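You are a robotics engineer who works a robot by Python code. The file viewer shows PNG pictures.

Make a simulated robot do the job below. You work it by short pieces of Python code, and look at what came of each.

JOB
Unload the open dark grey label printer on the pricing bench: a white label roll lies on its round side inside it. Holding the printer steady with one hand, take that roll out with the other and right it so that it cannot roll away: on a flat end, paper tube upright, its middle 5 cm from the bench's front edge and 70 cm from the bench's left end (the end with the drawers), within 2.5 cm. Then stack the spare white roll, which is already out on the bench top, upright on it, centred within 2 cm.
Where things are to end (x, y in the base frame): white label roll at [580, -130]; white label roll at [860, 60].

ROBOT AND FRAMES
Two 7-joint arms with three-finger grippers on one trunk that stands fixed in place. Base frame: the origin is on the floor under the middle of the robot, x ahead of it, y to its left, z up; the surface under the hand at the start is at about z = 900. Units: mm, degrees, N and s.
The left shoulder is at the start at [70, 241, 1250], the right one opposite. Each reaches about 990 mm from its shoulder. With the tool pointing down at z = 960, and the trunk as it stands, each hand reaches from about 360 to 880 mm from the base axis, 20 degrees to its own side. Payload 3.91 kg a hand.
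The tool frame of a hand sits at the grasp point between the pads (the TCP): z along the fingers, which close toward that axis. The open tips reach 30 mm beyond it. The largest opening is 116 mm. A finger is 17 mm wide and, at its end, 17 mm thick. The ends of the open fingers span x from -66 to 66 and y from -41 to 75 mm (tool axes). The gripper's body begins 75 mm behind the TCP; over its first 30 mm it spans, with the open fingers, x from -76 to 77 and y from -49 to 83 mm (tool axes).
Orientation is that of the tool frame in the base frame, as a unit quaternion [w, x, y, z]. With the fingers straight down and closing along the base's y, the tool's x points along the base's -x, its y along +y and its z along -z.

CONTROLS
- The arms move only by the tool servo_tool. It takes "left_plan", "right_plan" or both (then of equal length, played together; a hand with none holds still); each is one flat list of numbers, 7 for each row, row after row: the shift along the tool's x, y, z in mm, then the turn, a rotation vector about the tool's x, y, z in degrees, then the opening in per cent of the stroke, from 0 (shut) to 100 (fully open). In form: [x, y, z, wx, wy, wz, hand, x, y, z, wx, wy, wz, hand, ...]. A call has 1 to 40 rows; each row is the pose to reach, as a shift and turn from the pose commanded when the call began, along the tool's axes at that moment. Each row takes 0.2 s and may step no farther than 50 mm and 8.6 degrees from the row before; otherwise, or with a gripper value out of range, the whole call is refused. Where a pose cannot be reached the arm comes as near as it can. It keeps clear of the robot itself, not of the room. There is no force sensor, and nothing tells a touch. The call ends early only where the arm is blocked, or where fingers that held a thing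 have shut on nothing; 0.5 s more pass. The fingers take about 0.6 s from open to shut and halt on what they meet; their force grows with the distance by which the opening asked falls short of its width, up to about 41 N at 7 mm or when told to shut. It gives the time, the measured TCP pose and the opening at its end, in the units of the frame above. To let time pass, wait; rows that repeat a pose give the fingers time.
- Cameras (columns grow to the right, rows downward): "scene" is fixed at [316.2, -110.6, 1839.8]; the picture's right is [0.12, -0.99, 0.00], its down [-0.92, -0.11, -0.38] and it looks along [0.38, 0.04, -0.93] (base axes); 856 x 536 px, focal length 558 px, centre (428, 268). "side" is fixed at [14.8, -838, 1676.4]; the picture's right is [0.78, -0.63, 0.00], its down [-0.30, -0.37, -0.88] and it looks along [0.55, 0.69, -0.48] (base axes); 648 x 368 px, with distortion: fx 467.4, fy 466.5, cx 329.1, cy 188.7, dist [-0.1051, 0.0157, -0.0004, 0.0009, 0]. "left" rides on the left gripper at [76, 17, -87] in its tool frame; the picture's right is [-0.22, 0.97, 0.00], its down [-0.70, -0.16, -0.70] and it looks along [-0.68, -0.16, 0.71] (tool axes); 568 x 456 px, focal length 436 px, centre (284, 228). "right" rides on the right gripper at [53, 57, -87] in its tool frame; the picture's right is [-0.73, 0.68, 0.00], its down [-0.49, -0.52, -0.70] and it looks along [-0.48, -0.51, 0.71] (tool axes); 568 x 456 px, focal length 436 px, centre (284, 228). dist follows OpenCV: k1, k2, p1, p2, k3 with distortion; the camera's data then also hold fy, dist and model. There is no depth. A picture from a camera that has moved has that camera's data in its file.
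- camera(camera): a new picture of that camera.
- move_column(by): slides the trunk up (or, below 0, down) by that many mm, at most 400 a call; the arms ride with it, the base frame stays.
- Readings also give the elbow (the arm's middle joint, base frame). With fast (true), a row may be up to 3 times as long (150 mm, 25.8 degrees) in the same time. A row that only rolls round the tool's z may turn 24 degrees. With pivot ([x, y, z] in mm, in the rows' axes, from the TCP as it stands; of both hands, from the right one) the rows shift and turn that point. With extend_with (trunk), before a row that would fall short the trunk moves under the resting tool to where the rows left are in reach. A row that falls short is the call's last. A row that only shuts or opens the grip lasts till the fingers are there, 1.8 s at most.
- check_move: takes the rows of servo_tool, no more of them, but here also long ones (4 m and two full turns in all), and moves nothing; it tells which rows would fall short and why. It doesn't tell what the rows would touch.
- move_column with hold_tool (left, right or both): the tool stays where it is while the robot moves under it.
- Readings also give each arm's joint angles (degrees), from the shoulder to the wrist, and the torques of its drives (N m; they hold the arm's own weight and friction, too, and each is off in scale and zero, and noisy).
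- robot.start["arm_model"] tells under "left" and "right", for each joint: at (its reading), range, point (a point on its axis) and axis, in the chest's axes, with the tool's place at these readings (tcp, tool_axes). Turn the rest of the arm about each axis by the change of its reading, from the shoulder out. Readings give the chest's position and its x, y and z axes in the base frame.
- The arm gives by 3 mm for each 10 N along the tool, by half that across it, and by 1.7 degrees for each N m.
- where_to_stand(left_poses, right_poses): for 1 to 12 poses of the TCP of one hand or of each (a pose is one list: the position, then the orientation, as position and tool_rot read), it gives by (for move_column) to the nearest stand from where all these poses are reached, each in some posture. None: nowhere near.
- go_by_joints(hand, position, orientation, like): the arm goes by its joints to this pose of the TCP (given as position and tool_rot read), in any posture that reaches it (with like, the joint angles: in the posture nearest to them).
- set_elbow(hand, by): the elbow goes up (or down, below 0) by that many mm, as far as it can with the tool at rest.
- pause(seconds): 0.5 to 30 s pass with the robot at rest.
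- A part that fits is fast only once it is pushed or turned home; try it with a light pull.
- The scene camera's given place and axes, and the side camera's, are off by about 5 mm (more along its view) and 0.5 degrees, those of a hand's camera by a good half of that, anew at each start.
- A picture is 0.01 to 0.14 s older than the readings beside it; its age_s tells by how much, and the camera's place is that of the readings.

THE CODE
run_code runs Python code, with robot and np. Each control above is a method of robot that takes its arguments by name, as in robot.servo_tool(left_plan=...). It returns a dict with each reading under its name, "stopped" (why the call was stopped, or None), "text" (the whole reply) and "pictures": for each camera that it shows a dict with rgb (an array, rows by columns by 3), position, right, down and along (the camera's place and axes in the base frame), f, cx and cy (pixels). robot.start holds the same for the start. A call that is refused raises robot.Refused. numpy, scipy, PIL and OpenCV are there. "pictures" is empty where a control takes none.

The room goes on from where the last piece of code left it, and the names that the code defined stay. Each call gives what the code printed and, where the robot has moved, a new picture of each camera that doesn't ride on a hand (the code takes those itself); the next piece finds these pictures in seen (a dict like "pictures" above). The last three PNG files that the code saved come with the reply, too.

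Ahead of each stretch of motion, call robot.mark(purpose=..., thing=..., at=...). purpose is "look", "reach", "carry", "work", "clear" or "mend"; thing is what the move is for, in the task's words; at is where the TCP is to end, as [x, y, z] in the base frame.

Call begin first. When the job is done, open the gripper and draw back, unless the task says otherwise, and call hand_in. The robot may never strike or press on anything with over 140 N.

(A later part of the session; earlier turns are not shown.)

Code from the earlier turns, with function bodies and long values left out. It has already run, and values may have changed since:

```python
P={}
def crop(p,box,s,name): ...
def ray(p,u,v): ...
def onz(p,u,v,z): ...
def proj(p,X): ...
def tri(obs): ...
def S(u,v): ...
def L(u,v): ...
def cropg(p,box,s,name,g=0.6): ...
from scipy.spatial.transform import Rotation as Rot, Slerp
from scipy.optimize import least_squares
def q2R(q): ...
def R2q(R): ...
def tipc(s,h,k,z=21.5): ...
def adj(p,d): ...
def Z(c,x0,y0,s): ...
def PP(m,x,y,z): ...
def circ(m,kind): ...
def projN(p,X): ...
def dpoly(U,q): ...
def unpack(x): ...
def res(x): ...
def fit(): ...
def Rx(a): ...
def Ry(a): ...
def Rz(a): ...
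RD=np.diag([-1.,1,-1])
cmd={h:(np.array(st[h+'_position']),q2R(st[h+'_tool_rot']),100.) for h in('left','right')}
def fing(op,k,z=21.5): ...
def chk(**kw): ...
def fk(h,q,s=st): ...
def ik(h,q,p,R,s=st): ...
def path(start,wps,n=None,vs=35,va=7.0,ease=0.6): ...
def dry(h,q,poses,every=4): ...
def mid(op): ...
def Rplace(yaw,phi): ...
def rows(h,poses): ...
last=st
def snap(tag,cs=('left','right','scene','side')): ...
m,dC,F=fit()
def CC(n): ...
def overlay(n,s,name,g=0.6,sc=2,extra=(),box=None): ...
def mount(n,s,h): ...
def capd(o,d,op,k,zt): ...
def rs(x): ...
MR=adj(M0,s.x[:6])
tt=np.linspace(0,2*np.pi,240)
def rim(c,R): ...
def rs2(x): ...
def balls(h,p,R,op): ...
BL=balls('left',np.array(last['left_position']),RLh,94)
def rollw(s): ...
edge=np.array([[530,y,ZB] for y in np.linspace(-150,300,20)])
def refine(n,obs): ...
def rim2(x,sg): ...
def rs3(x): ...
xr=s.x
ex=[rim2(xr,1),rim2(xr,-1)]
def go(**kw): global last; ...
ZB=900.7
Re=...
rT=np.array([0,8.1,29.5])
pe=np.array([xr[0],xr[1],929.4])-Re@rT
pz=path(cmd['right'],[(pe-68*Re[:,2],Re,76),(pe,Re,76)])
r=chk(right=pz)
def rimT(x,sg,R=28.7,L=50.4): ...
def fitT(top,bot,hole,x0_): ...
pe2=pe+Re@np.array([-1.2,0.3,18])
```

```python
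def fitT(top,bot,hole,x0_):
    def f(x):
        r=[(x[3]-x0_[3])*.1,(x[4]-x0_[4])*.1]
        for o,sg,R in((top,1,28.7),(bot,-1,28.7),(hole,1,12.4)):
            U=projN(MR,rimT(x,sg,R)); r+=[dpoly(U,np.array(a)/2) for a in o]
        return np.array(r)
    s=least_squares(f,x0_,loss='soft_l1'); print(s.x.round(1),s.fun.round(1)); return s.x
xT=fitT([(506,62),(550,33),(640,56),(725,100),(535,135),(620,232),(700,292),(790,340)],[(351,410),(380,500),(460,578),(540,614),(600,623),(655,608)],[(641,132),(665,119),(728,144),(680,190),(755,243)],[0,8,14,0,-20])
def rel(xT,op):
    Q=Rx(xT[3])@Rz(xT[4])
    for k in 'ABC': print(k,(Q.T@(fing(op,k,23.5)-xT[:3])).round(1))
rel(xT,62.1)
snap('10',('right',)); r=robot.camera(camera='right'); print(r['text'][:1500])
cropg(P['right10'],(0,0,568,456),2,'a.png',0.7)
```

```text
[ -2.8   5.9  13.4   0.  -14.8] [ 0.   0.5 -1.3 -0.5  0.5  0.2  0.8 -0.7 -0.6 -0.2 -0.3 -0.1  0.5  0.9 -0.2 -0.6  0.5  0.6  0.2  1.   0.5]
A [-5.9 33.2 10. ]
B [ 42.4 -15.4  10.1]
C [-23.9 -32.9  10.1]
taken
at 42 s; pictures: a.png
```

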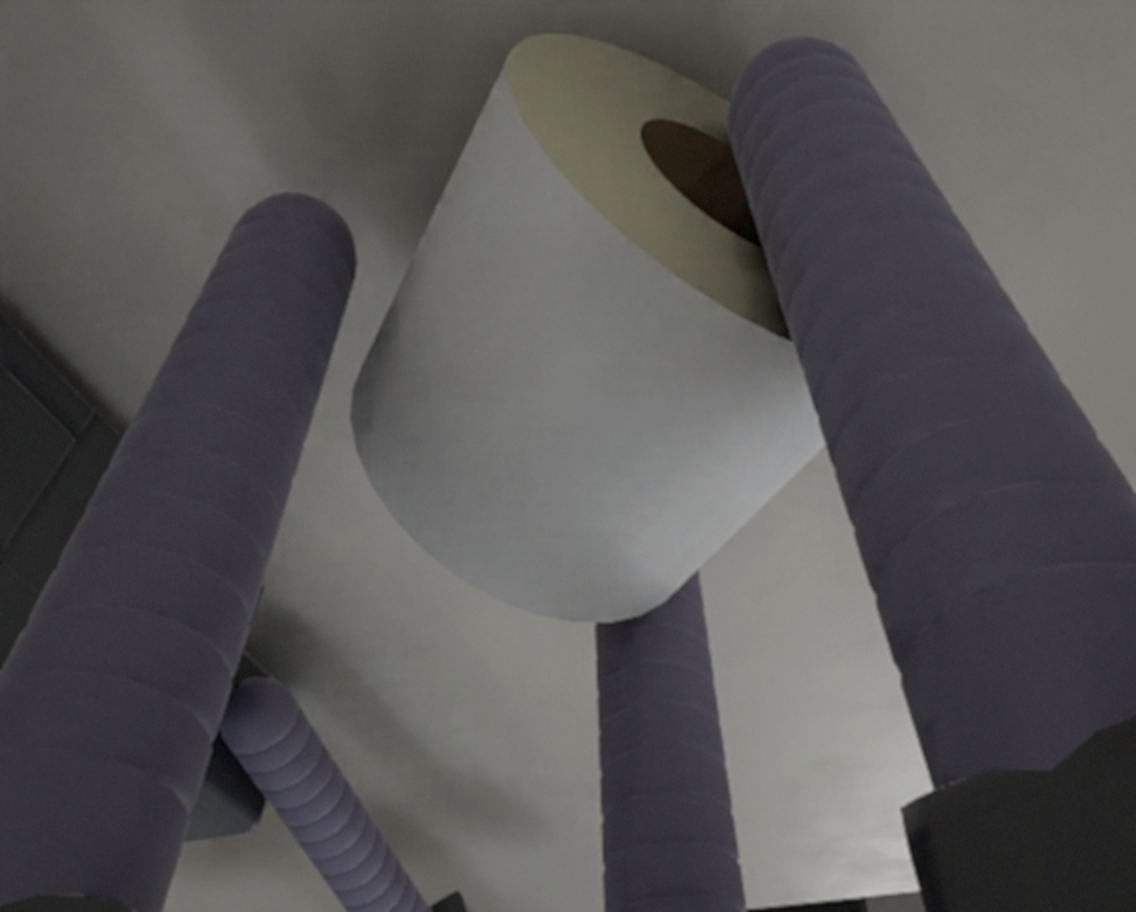

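```python
rT=xT[:3]+[0.5,0,-1.5]; QT=Rz(xT[4])
def rollpts(p,R): return np.vstack([rimT(np.r_[rT,0,xT[4]],sg) for sg in(1,-1)])@R.T+p
def Rpl(yaw,pitch): return Rz(yaw)@Ry(-(90-pitch))@Rz(270)@RD
Rp=Rpl(15,16)
def at(c,R,g=42): return (np.array(c,float)-R@rT,R,g)
c0=pe2+Re@rT
pc=path(cmd['right'],[at(c0+[-4,0,32],Re),at([755,-122,968],Rz(15)@Ry(-36)@Rz(232)@RD),at([690,-130,964],Rp)],vs=20,va=6)
for p,R,g in pc:
    X,r_=balls('right',p,R,62); print(p.round(),'hands',(np.linalg.norm(X[:,None]-BL[0],axis=2)-r_[:,None]-BL[1]).min().round(),'low',(X[:,2]-r_).min().round(),'ymax',(X[:,1]+r_).max().round(),'roll low',rollpts(p,R)[:,2].min().round(),'axis z',(R@QT)[2,1].round(2))
q=dry('right',last['right_joint angles'],pc+[at([590,-131,950],Rp),at([582,-131,938],Rp),at([520,-145,960],Rp),at([520,-145,1040],Rp)],3)
r=chk(right=pc+[at([590,-131,950],Rp),at([582,-131,938],Rp),at([520,-145,960],Rp),at([520,-145,1040],Rp)])
```

```text
[808. -96. 951.] hands 94.0 low 919.0 ymax -21.0 roll low 910.0 axis z 0.01
[806. -96. 969.] hands 95.0 low 937.0 ymax -21.0 roll low 928.0 axis z 0.01
[803. -96. 973.] hands 97.0 low 940.0 ymax -20.0 roll low 932.0 axis z 0.04
[798. -98. 974.] hands 100.0 low 938.0 ymax -18.0 roll low 931.0 axis z 0.1
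[ 792. -100.  974.] hands 96.0 low 936.0 ymax -18.0 roll low 931.0 axis z 0.16
[ 785. -103.  975.] hands 92.0 low 935.0 ymax -20.0 roll low 930.0 axis z 0.22
[ 778. -106.  975.] hands 88.0 low 933.0 ymax -23.0 roll low 930.0 axis z 0.28
[ 770. -110.  975.] hands 85.0 low 932.0 ymax -27.0 roll low 930.0 axis z 0.34
[ 762. -113.  976.] hands 83.0 low 930.0 ymax -31.0 roll low 930.0 axis z 0.41
[ 754. -116.  976.] hands 82.0 low 929.0 ymax -37.0 roll low 930.0 axis z 0.47
[ 746. -119.  976.] hands 81.0 low 928.0 ymax -42.0 roll low 930.0 axis z 0.53
[ 739. -121.  976.] hands 81.0 low 928.0 ymax -45.0 roll low 931.0 axis z 0.6
[ 732. -122.  975.] hands 81.0 low 928.0 ymax -47.0 roll low 931.0 axis z 0.67
[ 724. -124.  974.] hands 75.0 low 927.0 ymax -49.0 roll low 931.0 axis z 0.73
[ 717. -125.  973.] hands 67.0 low 927.0 ymax -53.0 roll low 932.0 axis z 0.78
[ 709. -127.  971.] hands 62.0 low 927.0 ymax -56.0 roll low 932.0 axis z 0.83
[ 702. -128.  969.] hands 61.0 low 927.0 ymax -61.0 roll low 932.0 axis z 0.87
[ 694. -129.  967.] hands 62.0 low 927.0 ymax -66.0 roll low 932.0 axis z 0.9
[ 686. -130.  965.] hands 67.0 low 928.0 ymax -71.0 roll low 931.0 axis z 0.92
[ 680. -131.  963.] hands 72.0 low 928.0 ymax -75.0 roll low 930.0 axis z 0.93
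[ 677. -131.  962.] hands 75.0 low 928.0 ymax -77.0 roll low 930.0 axis z 0.93
0 [808. -96. 951.] [ 98.   2.  43.  36. 112.  81. -26.] 0.0 elb [ 442. -229. 1277.] wr [ 797. -101. 1176.]
3 [798. -98. 974.] [106.   7.  43.  53. 109.  70. -20.] 0.0 elb [ 434. -267. 1327.] wr [ 764. -102. 1196.]
6 [ 778. -106.  975.] [113.  14.  40.  74. 100.  50. -11.] 0.0 elb [ 416. -312. 1370.] wr [ 700. -116. 1186.]
9 [ 754. -116.  976.] [120.  17.  33.  90.  84.  31.   4.] 0.0 elb [ 396. -335. 1405.] wr [ 639. -141. 1168.]
12 [ 732. -122.  975.] [122.  21.  30. 102.  37.  31.  36.] 0.001 elb [ 386. -356. 1412.] wr [ 580. -155. 1139.]
15 [ 709. -127.  971.] [118.  26.  32. 111.   1.  49.  40.] 0.0 elb [ 386. -388. 1384.] wr [ 526. -163. 1096.]
18 [ 686. -130.  965.] [114.  27.  28. 115. -26.  67.  38.] 0.0 elb [ 392. -393. 1360.] wr [ 482. -179. 1045.]
21 [ 577. -132.  948.] [111.  26.  22. 129. -46.  92.  27.] 0.0 elb [ 397. -395. 1340.] wr [ 368. -188. 1010.]
24 [ 507. -146. 1038.] [127.  32.  18. 144. -44.  96.  22.] 0.127 elb [ 346. -429. 1416.] wr [ 323. -206. 1095.]
right hand would fall short: row 25 (row 25: joint 4 at its end (1 is at the shoulder); short by 47.0 mm and 0.0 degrees; the last pose is in reach with the trunk moved by 50.0 mm; with extend_with the robot looks for a place from which the rows are in reach)
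at 44 s; pictures: scene, side
```

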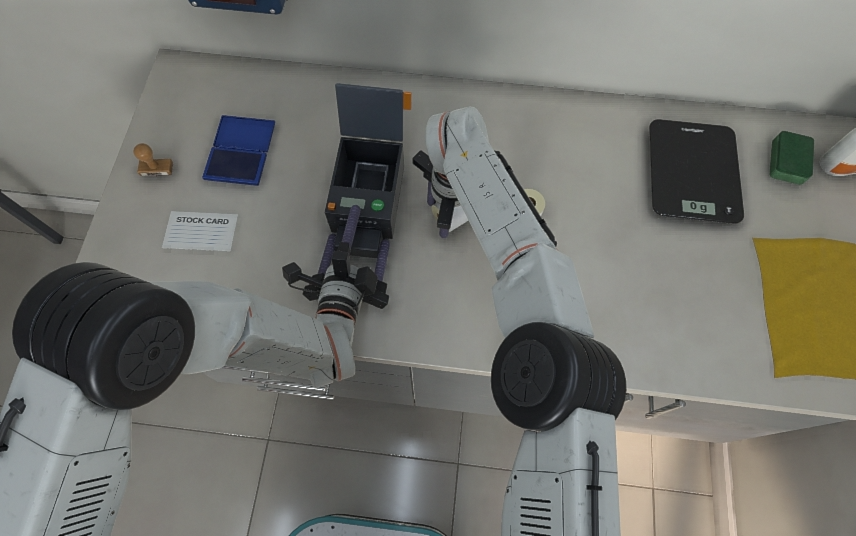

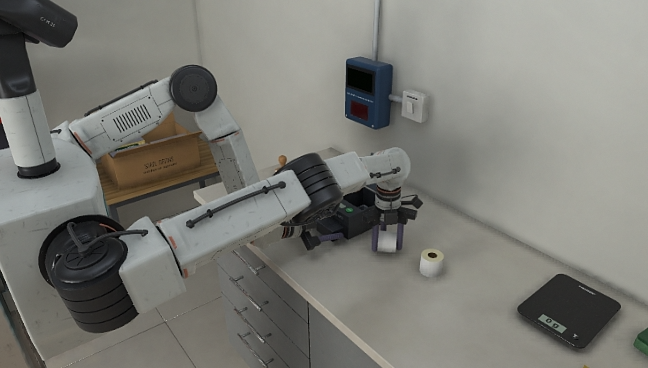

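```python
robot.mark(purpose='carry',thing='white label roll from the printer',at=[570.,-131.,938.])
s11=go(right=pc); snap('11')
cropg(P['right11'],(0,0,568,456),2,'a.png',0.7);cropg(P['left11'],(0,0,568,456),2,'b.png',0.7)
```

```text
right err [0.1 2.  0.1] [ 0.42  0.28 -0.21]
None
time: 49.7
right_position: [676.8, -129.2, 961.7]
right_tool_rot: [0.364, 0.49, 0.632, 0.478]
right_opening: 62.1
right_joint angles: [111.8, 26.9, 26.8, 116.2, -35.9, 74.0, 34.3]
right_joint torques: [22.93, -0.51, 9.07, -2.17, -0.41, 0.32, -0.1]
right_elbow: [393.1, -394.1, 1346.4]
right joints allow a turn about the tool's z of: [230.0, -120.0]
at 50 s; pictures: scene, side, a.png, b.png
```

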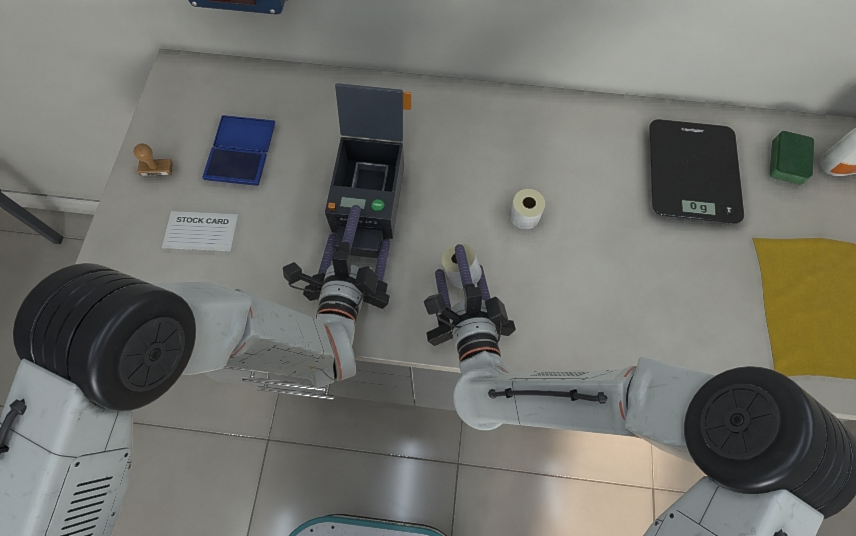

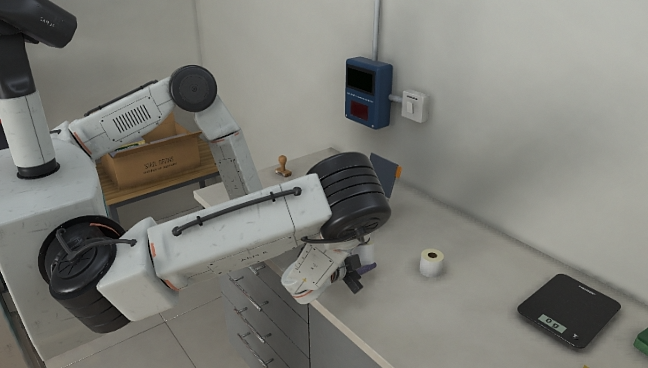

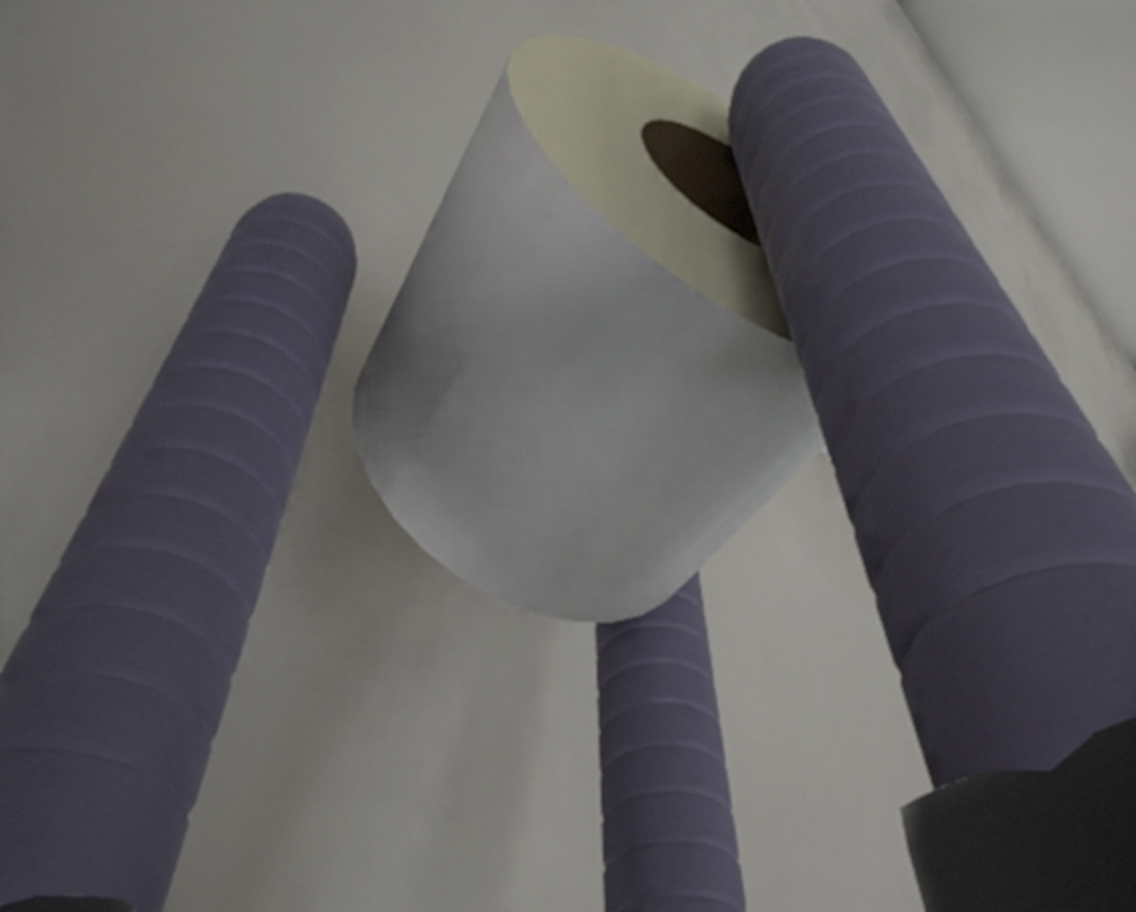

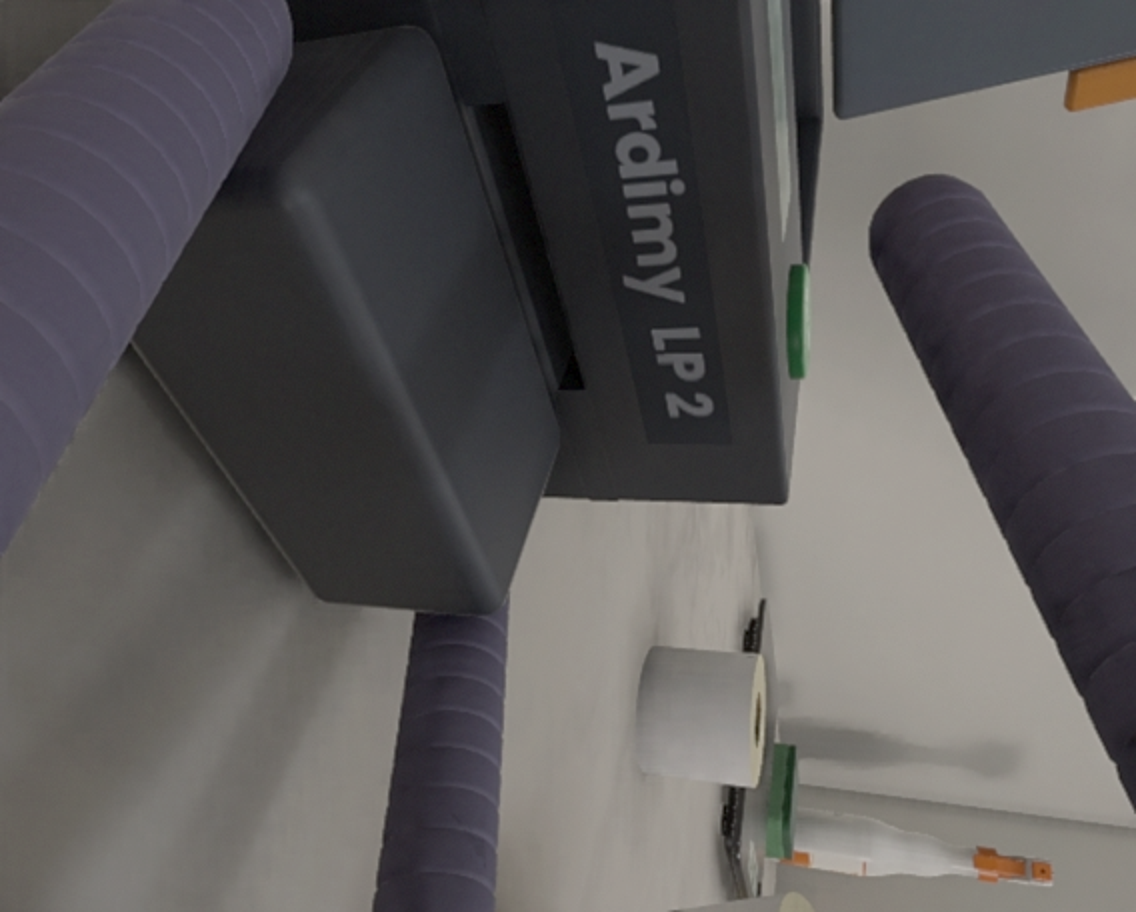

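```python
Rp=Rpl(15,16)
rp=rollpts(np.zeros(3),Rp); low=rp[rp[:,2].argmin()]; tipz=(Rp@fing(62.1,'C'))[2]-8.5
axw=(Rp@QT)[:,1]; lean=axw[:2]/np.linalg.norm(axw[:2]); fin=low[:2]-28.7*lean
print('rim above fingertips',low[2]-tipz,'final centre rel TCP',fin, 'CoM',Rp@rT)
pp=np.r_[np.array([580.5,-133.5])-fin,ZB+3.0-tipz]; print(pp)
X,r_=balls('right',pp,Rp,62); print([(x.round(),a) for x,a in zip(X,r_) if x[2]-a<912])
side=-Rp[:,0]
pz=path(cmd['right'],[(pp+[12,0,17],Rp,42),(pp,Rp,42)],vs=17)
robot.mark(purpose='carry',thing='white label roll from the printer',at=[float(a) for a in pp.round()])
s12=go(right=pz); snap('12')
ex=[rollpts(np.array(s12['right_position']),Rp)[:240],rollpts(np.array(s12['right_position']),Rp)[240:],edge]
cropg(P['right12'],(0,0,568,456),2,'a.png',0.7);overlay('side12',s12,'b.png',0.7,8,extra=ex,box=(260,230,400,340));overlay('scene12',s12,'c.png',0.7,8,extra=ex,box=(380,280,520,400))
```

```text
rim above fingertips 1.849641821916535 final centre rel TCP [ 7.32004709 -8.43702237] CoM [13.26454154  1.19396855  2.42291702]
[ 573.17995291 -125.06297763  937.13515319]
[(array([559., -94., 918.]), 8.5), (array([569., -91., 915.]), 8.5), (array([579., -88., 912.]), 8.5), (array([469., -86., 924.]), 15.0), (array([ 576., -160.,  918.]), 8.5), (array([ 587., -157.,  915.]), 8.5), (array([ 597., -154.,  912.]), 8.5), (array([ 502., -211.,  924.]), 15.0)]
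right err [-0.6  0.8 -1. ] [0.06 0.19 0.02]
None
time: 52.8
right_position: [572.6, -124.3, 936.1]
right_tool_rot: [0.365, 0.487, 0.634, 0.477]
right_opening: 62.1
right_joint angles: [108.4, 25.5, 23.3, 129.0, -46.3, 95.0, 25.3]
right_joint torques: [20.68, -0.33, 7.31, 1.33, -0.53, 0.24, -0.15]
right_elbow: [401.9, -389.6, 1328.4]
right joints allow a turn about the tool's z of: [180.0, -110.0]
at 53 s; pictures: scene, side, a.png, b.png, c.png
```

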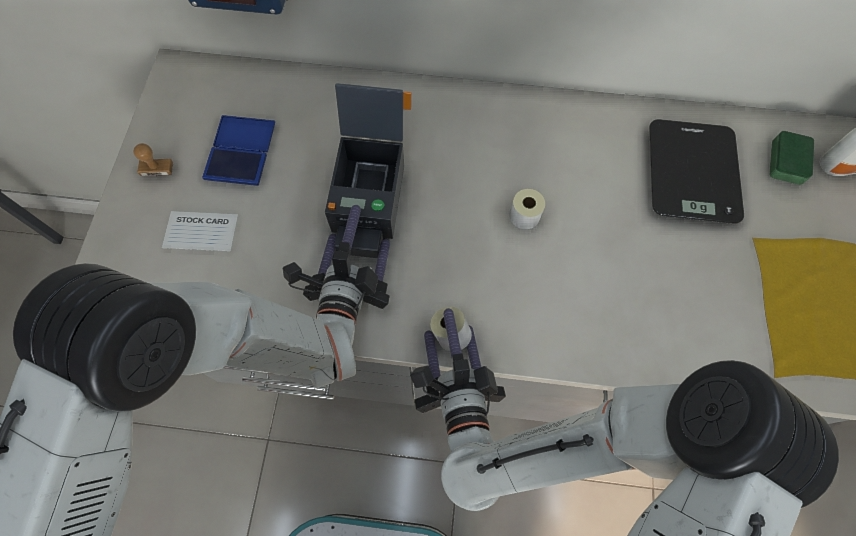

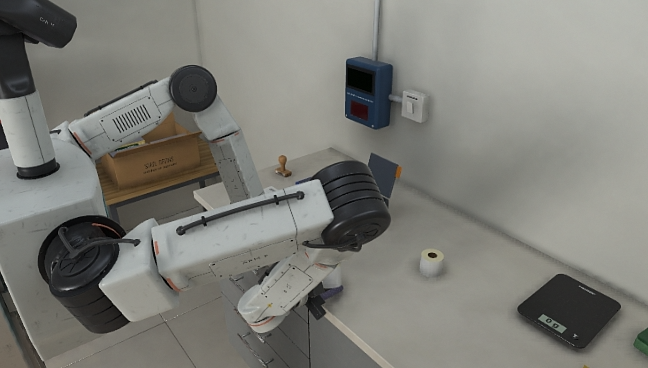

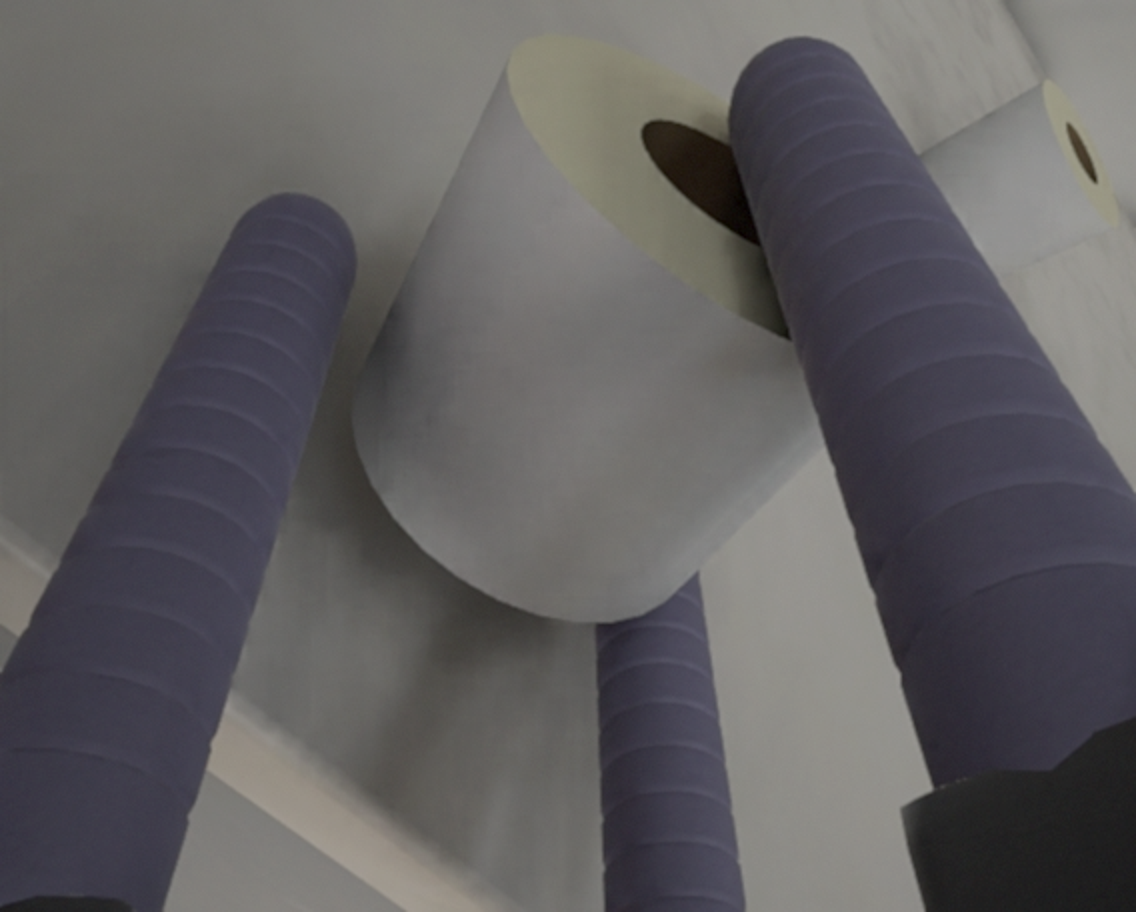

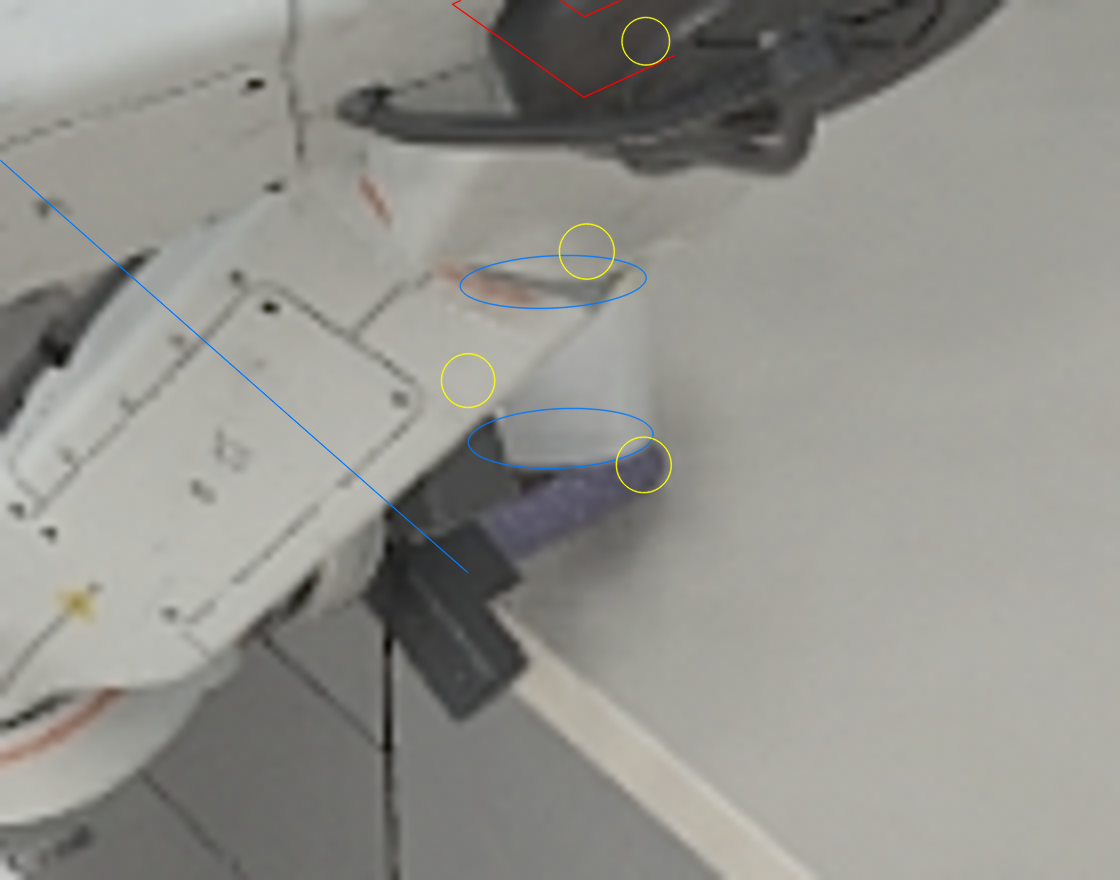

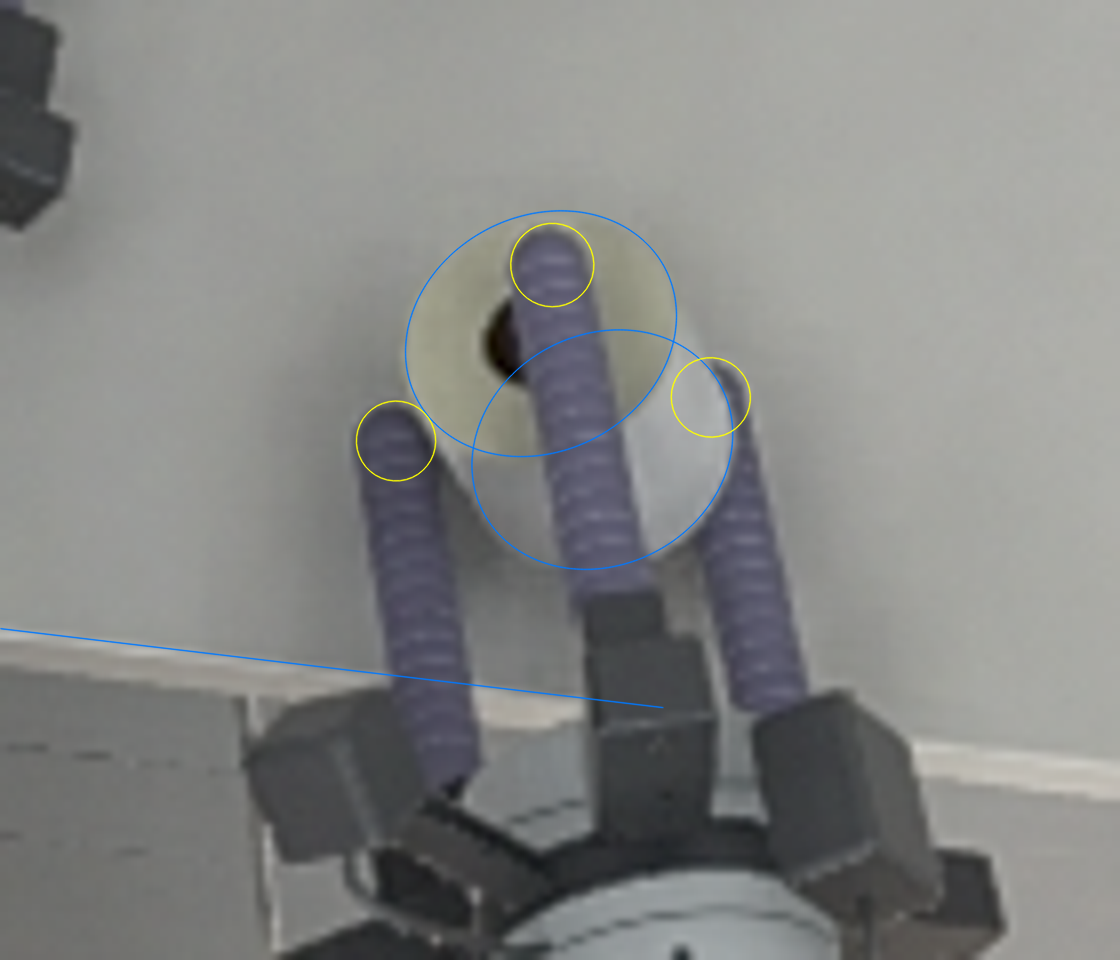

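```python
rel_=[(pp+side*a+[0,0,u],Rp,g) for a,u,g in[(0,0.4,56),(1,1.5,60),(3,3,65),(5.5,4.6,70),(8,7,76)]]
robot.mark(purpose='clear',thing='white label roll from the printer',at=[float(a) for a in rel_[-1][0].round()])
s13=go(right=rel_); snap('13')
def upr(x,y,z): return np.c_[x+28.7*np.cos(tt),y+28.7*np.sin(tt),z+0*tt]
ex=[upr(580,-130,ZB),upr(580,-130,ZB+50.4),edge]
overlay('right13',s13,'a.png',0.7,extra=ex);overlay('side13',s13,'b.png',0.7,8,extra=ex,box=(260,230,400,340));overlay('scene13',s13,'c.png',0.7,8,extra=ex,box=(380,280,520,400))
```

```text
right err [ 1.3  1.4 -0.8] [ 0.31 -0.01 -0.01]
None
time: 55.1
right_position: [576.6, -131.4, 943.3]
right_tool_rot: [0.365, 0.487, 0.632, 0.479]
right_opening: 87.9
right_joint angles: [109.9, 26.8, 22.6, 129.4, -46.4, 93.4, 26.2]
right_joint torques: [19.65, -0.03, 6.84, 1.11, -0.55, 0.21, -0.11]
right_elbow: [395.0, -395.7, 1335.4]
right joints allow a turn about the tool's z of: [180.0, -120.0]
at 56 s; pictures: scene, side, a.png, b.png, c.png
```

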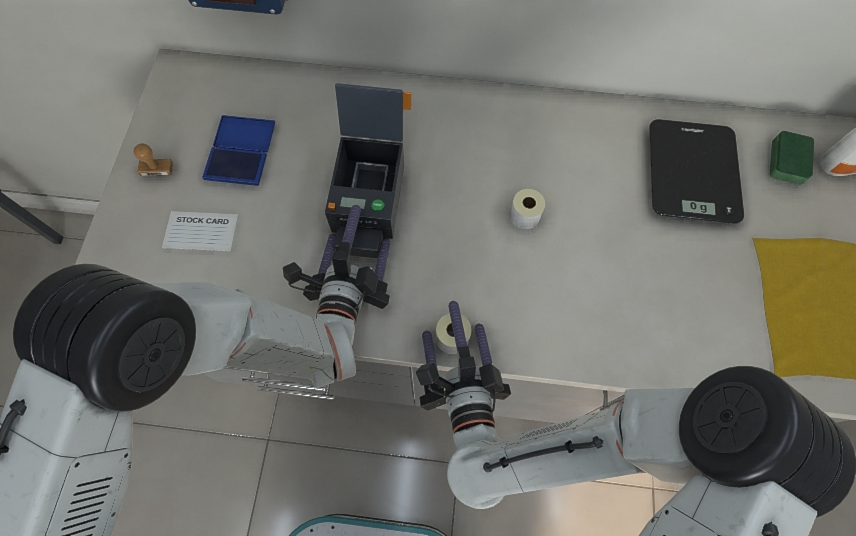

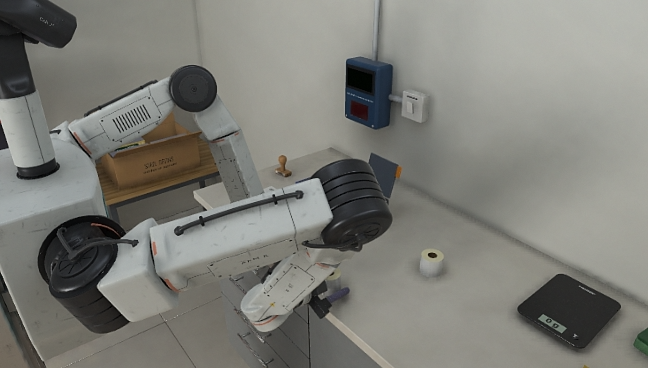

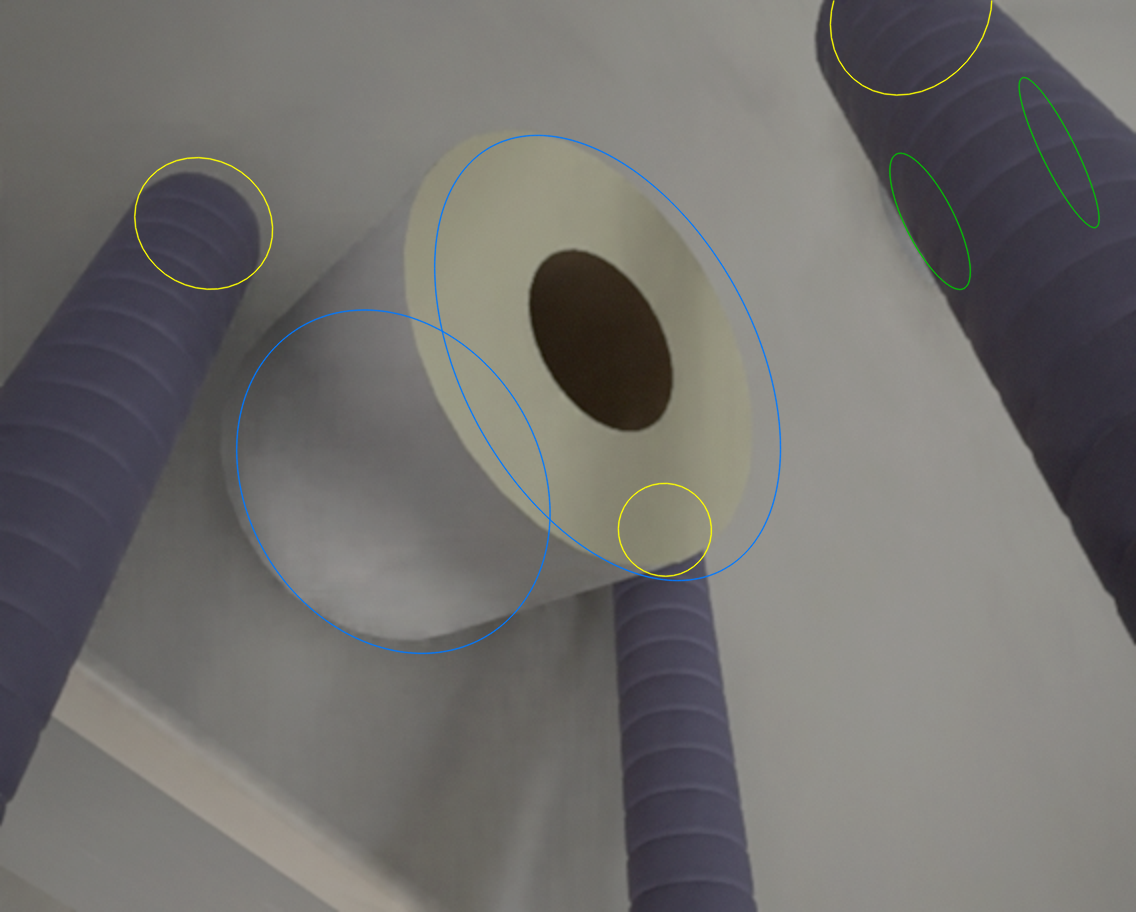

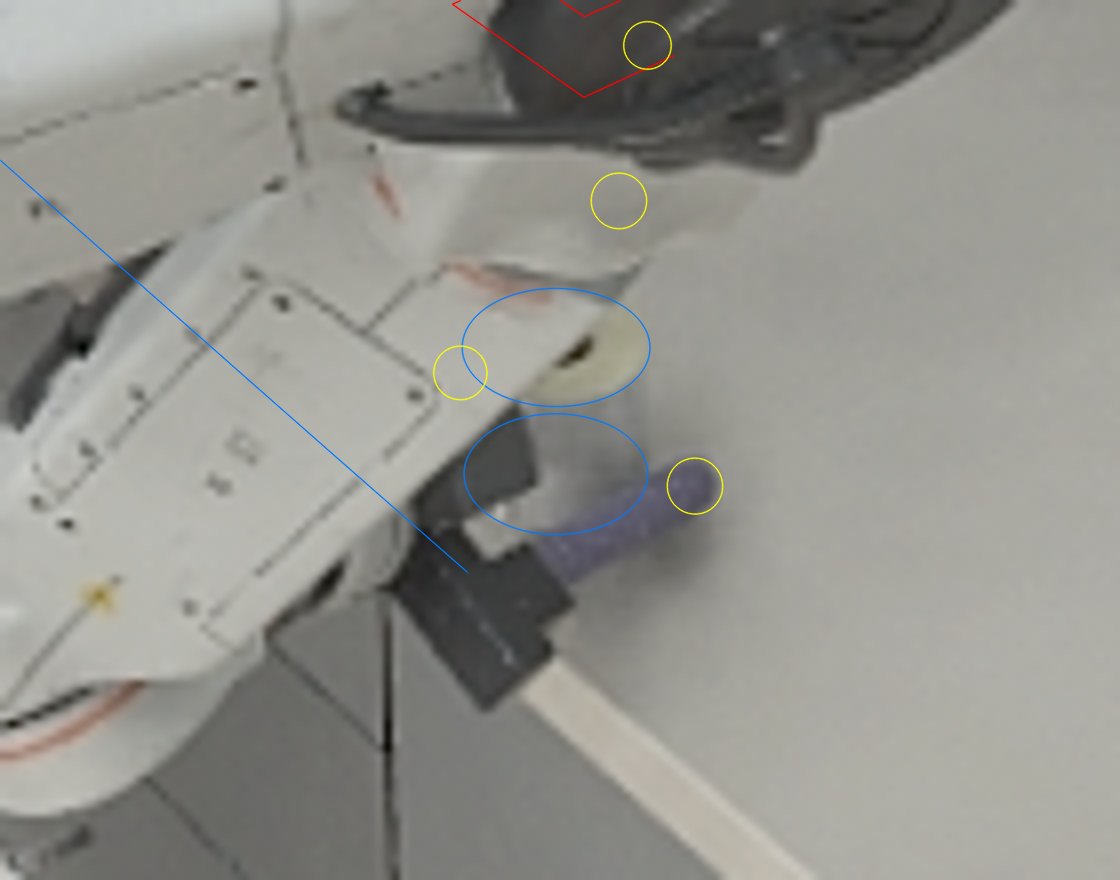

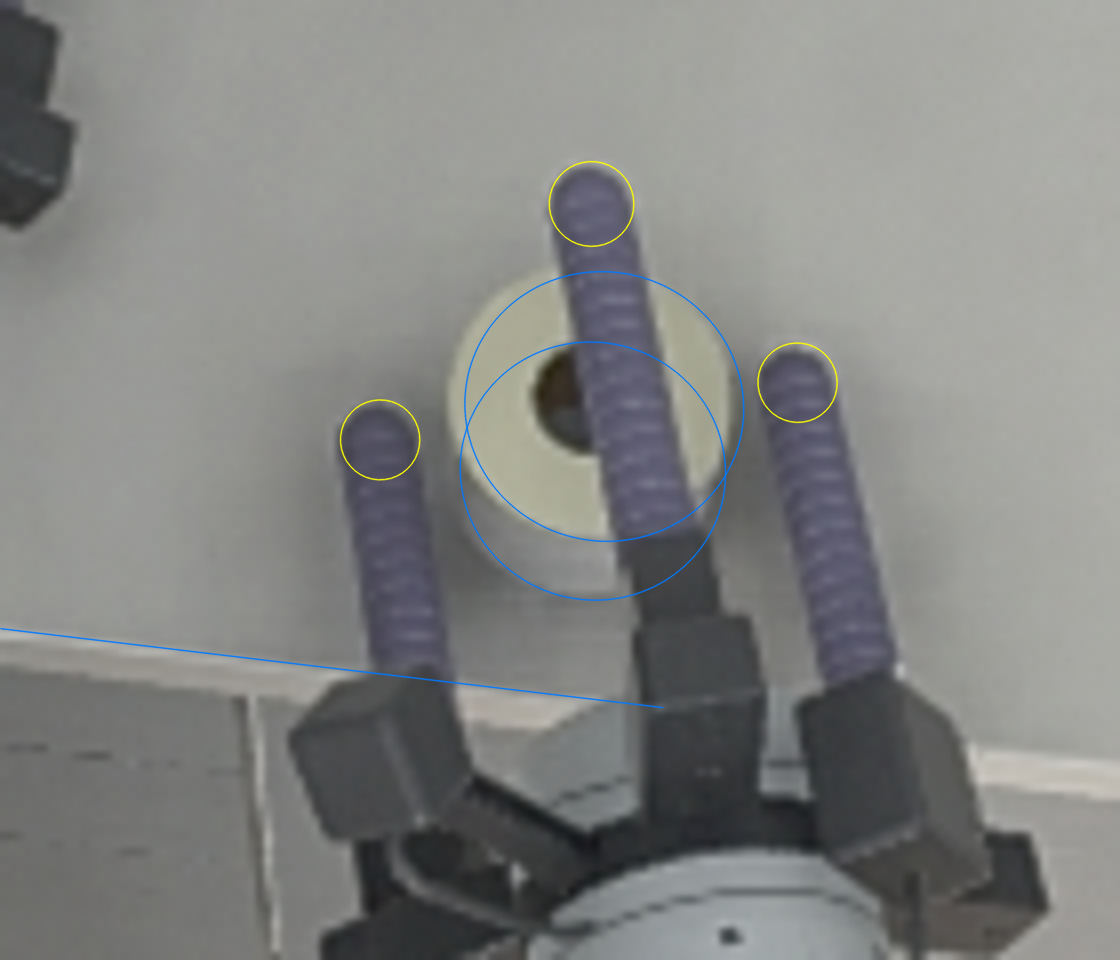

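```python
Rv=Rz(280)@RD; Rsp=Ry(-1.5)@Rv
sp=np.array([m['sx'],m['sy'],ZB+25.2]); psp=sp-Rsp@np.array([0,0,17.]); print(psp)
p0=cmd['right'][0]
pr=path(cmd['right'],[(p0+[0,3,28],Rp,84),(p0+[6,3,72],Rpl(15,22),84),([720,-205,1035],Rz(15)@Ry(-30)@Rz(267)@RD,80),(psp-58*Rsp[:,2],Rsp,74)],vs=32)
n=len(pr); print(n)
pL0,RL0,_=cmd['left']
pl=[(pL0,RL0,86),(pL0-3*RL0[:,2],RL0,96)]+path((pL0-3*RL0[:,2],RL0,96),[(pL0-55*RL0[:,2]+[0,0,6],RL0,100),([645,230,1090],Rz(-12)@Ry(12)@RL0,100)],n=n-2)
for (p,R,g),(p2,R2_,g2) in zip(pr,pl):
    X,r_=balls('right',p,R,g*1.16); Y,r2=balls('left',p2,R2_,g2*1.16)
    dd=np.hypot(np.maximum(np.hypot(X[:,0]-580.5,X[:,1]+127.5)-28.7,0),np.maximum(X[:,2]-951.5,0))-r_
    print(p.round(),'roll gap',dd.min().round(1),'hands',(np.linalg.norm(X[:,None]-Y,axis=2)-r_[:,None]-r2).min().round(),'low',(X[:,2]-r_).min().round(),p2.round(),(Y[:,2]-r2).min().round())
q=dry('right',last['right_joint angles'],pr+[(psp,Rsp,74)],3)
r=chk(right=pr+[(psp,Rsp,74)],left=pl+[pl[-1]])
```

```text
[ 833.63085818 -238.63741063  942.89417452]
14
[ 575. -131.  956.] roll gap 8.8 hands 63.0 low 915.0 [720.  60. 956.] 914.0
[ 576. -130.  981.] roll gap 11.6 hands 67.0 low 939.0 [717.  60. 957.] 912.0
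[ 580. -130. 1014.] roll gap 25.6 hands 61.0 low 971.0 [706.  60. 960.] 914.0
[ 590. -133. 1021.] roll gap 29.7 hands 63.0 low 977.0 [683.  60. 967.] 921.0
[ 610. -144. 1027.] roll gap 32.5 hands 74.0 low 982.0 [667.  60. 976.] 930.0
[ 636. -160. 1030.] roll gap 38.5 hands 101.0 low 986.0 [661.  63. 987.] 940.0
[ 665. -177. 1033.] roll gap 53.3 hands 132.0 low 989.0 [657.  72. 998.] 952.0
[ 695. -194. 1035.] roll gap 76.2 hands 162.0 low 991.0 [ 653.   86. 1011.] 964.0
[ 722. -206. 1035.] roll gap 99.7 hands 197.0 low 993.0 [ 650.  105. 1024.] 977.0
[ 748. -215. 1032.] roll gap 121.5 hands 234.0 low 992.0 [ 648.  128. 1038.] 991.0
[ 774. -224. 1025.] roll gap 143.6 hands 266.0 low 988.0 [ 646.  156. 1053.] 1006.0
[ 800. -231. 1015.] roll gap 166.4 hands 305.0 low 981.0 [ 645.  188. 1069.] 1022.0
[ 821. -236. 1006.] roll gap 185.4 hands 341.0 low 974.0 [ 645.  215. 1083.] 1035.0
[ 832. -239. 1001.] roll gap 195.2 hands 360.0 low 970.0 [ 645.  230. 1090.] 1042.0
0 [ 575. -131.  956.] [112.  27.  23. 130. -45.  92.  26.] 0.001 elb [ 394. -400. 1345.] wr [ 366. -187. 1018.]
3 [ 590. -133. 1021.] [129.  31.  24. 135. -17.  66.  28.] 0.0 elb [ 342. -420. 1432.] wr [ 397. -184. 1125.]
6 [ 665. -177. 1033.] [140.  22.  17. 117.  29.  22.  24.] 0.0 elb [ 317. -369. 1498.] wr [ 518. -216. 1199.]
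9 [ 748. -215. 1032.] [132. -15. -14.  88.  59. -37.  53.] 0.0 elb [ 358. -156. 1470.] wr [ 664. -237. 1240.]
12 [ 821. -236. 1006.] [107. -10. -25.  41.  52. -79.  92.] 0.0 elb [ 431. -194. 1333.] wr [ 805. -239. 1230.]
14 [ 834. -239.  943.] [ 92.  -4. -25.  18.  52. -88. 102.] 0.0 elb [ 442. -228. 1236.] wr [ 828. -239. 1168.]
every row is in reach
at 58 s; pictures: scene, side
```

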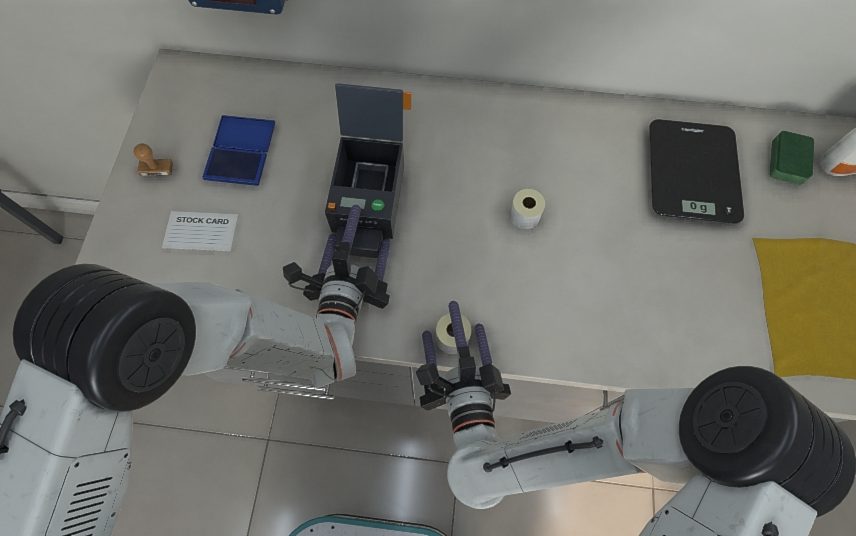

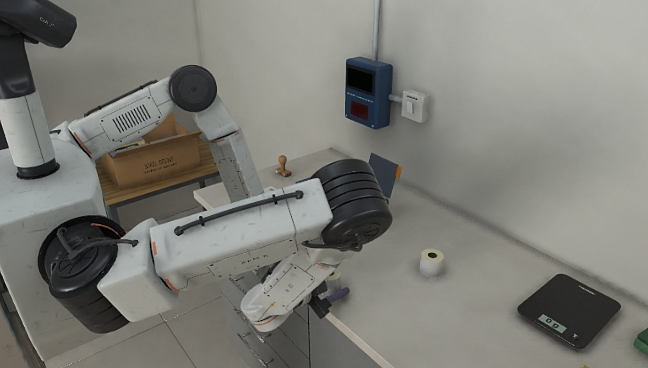

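```python
robot.mark(purpose='reach',thing='spare white roll',at=[float(a) for a in psp.round()])
s14=go(right=pr,left=pl); snap('14')
overlay('right14',s14,'a.png',0.7,extra=ex);overlay('side14',s14,'b.png',0.7,6,extra=ex,box=(280,170,480,340));overlay('scene14',s14,'c.png',0.7,8,extra=ex,box=(380,280,520,400))
```

```text
right err [-1.8  2.6 -1.5] [-0.1  -0.22  0.23]
left err [-0.5 -0.3 -1.1] [ 0.03 -0.34 -0.18]
None
time: 63.5
left_position: [644.5, 229.7, 1088.9]
left_tool_rot: [0.411, 0.659, 0.534, 0.333]
left_opening: 115.8
left_joint angles: [144.1, 45.5, 17.0, 130.6, -163.7, -46.1, 47.3]
left_joint torques: [14.7, -8.53, 11.54, -4.02, -0.57, -0.9, 0.09]
left_elbow: [252.0, 498.4, 1447.0]
right_position: [830.3, -236.0, 999.4]
right_tool_rot: [0.012, 0.641, 0.767, 0.009]
right_opening: 85.0
right_joint angles: [103.9, -5.3, -17.5, 31.5, 43.9, -85.5, 100.0]
right_joint torques: [33.09, 0.81, -1.25, -11.47, 0.25, -0.33, -0.12]
right_elbow: [435.8, -217.9, 1307.6]
left joints allow a turn about the tool's z of: [220.0, -170.0]
right joints allow a turn about the tool's z of: [70.0, -280.0]
at 63 s; pictures: scene, side, a.png, b.png, c.png
```

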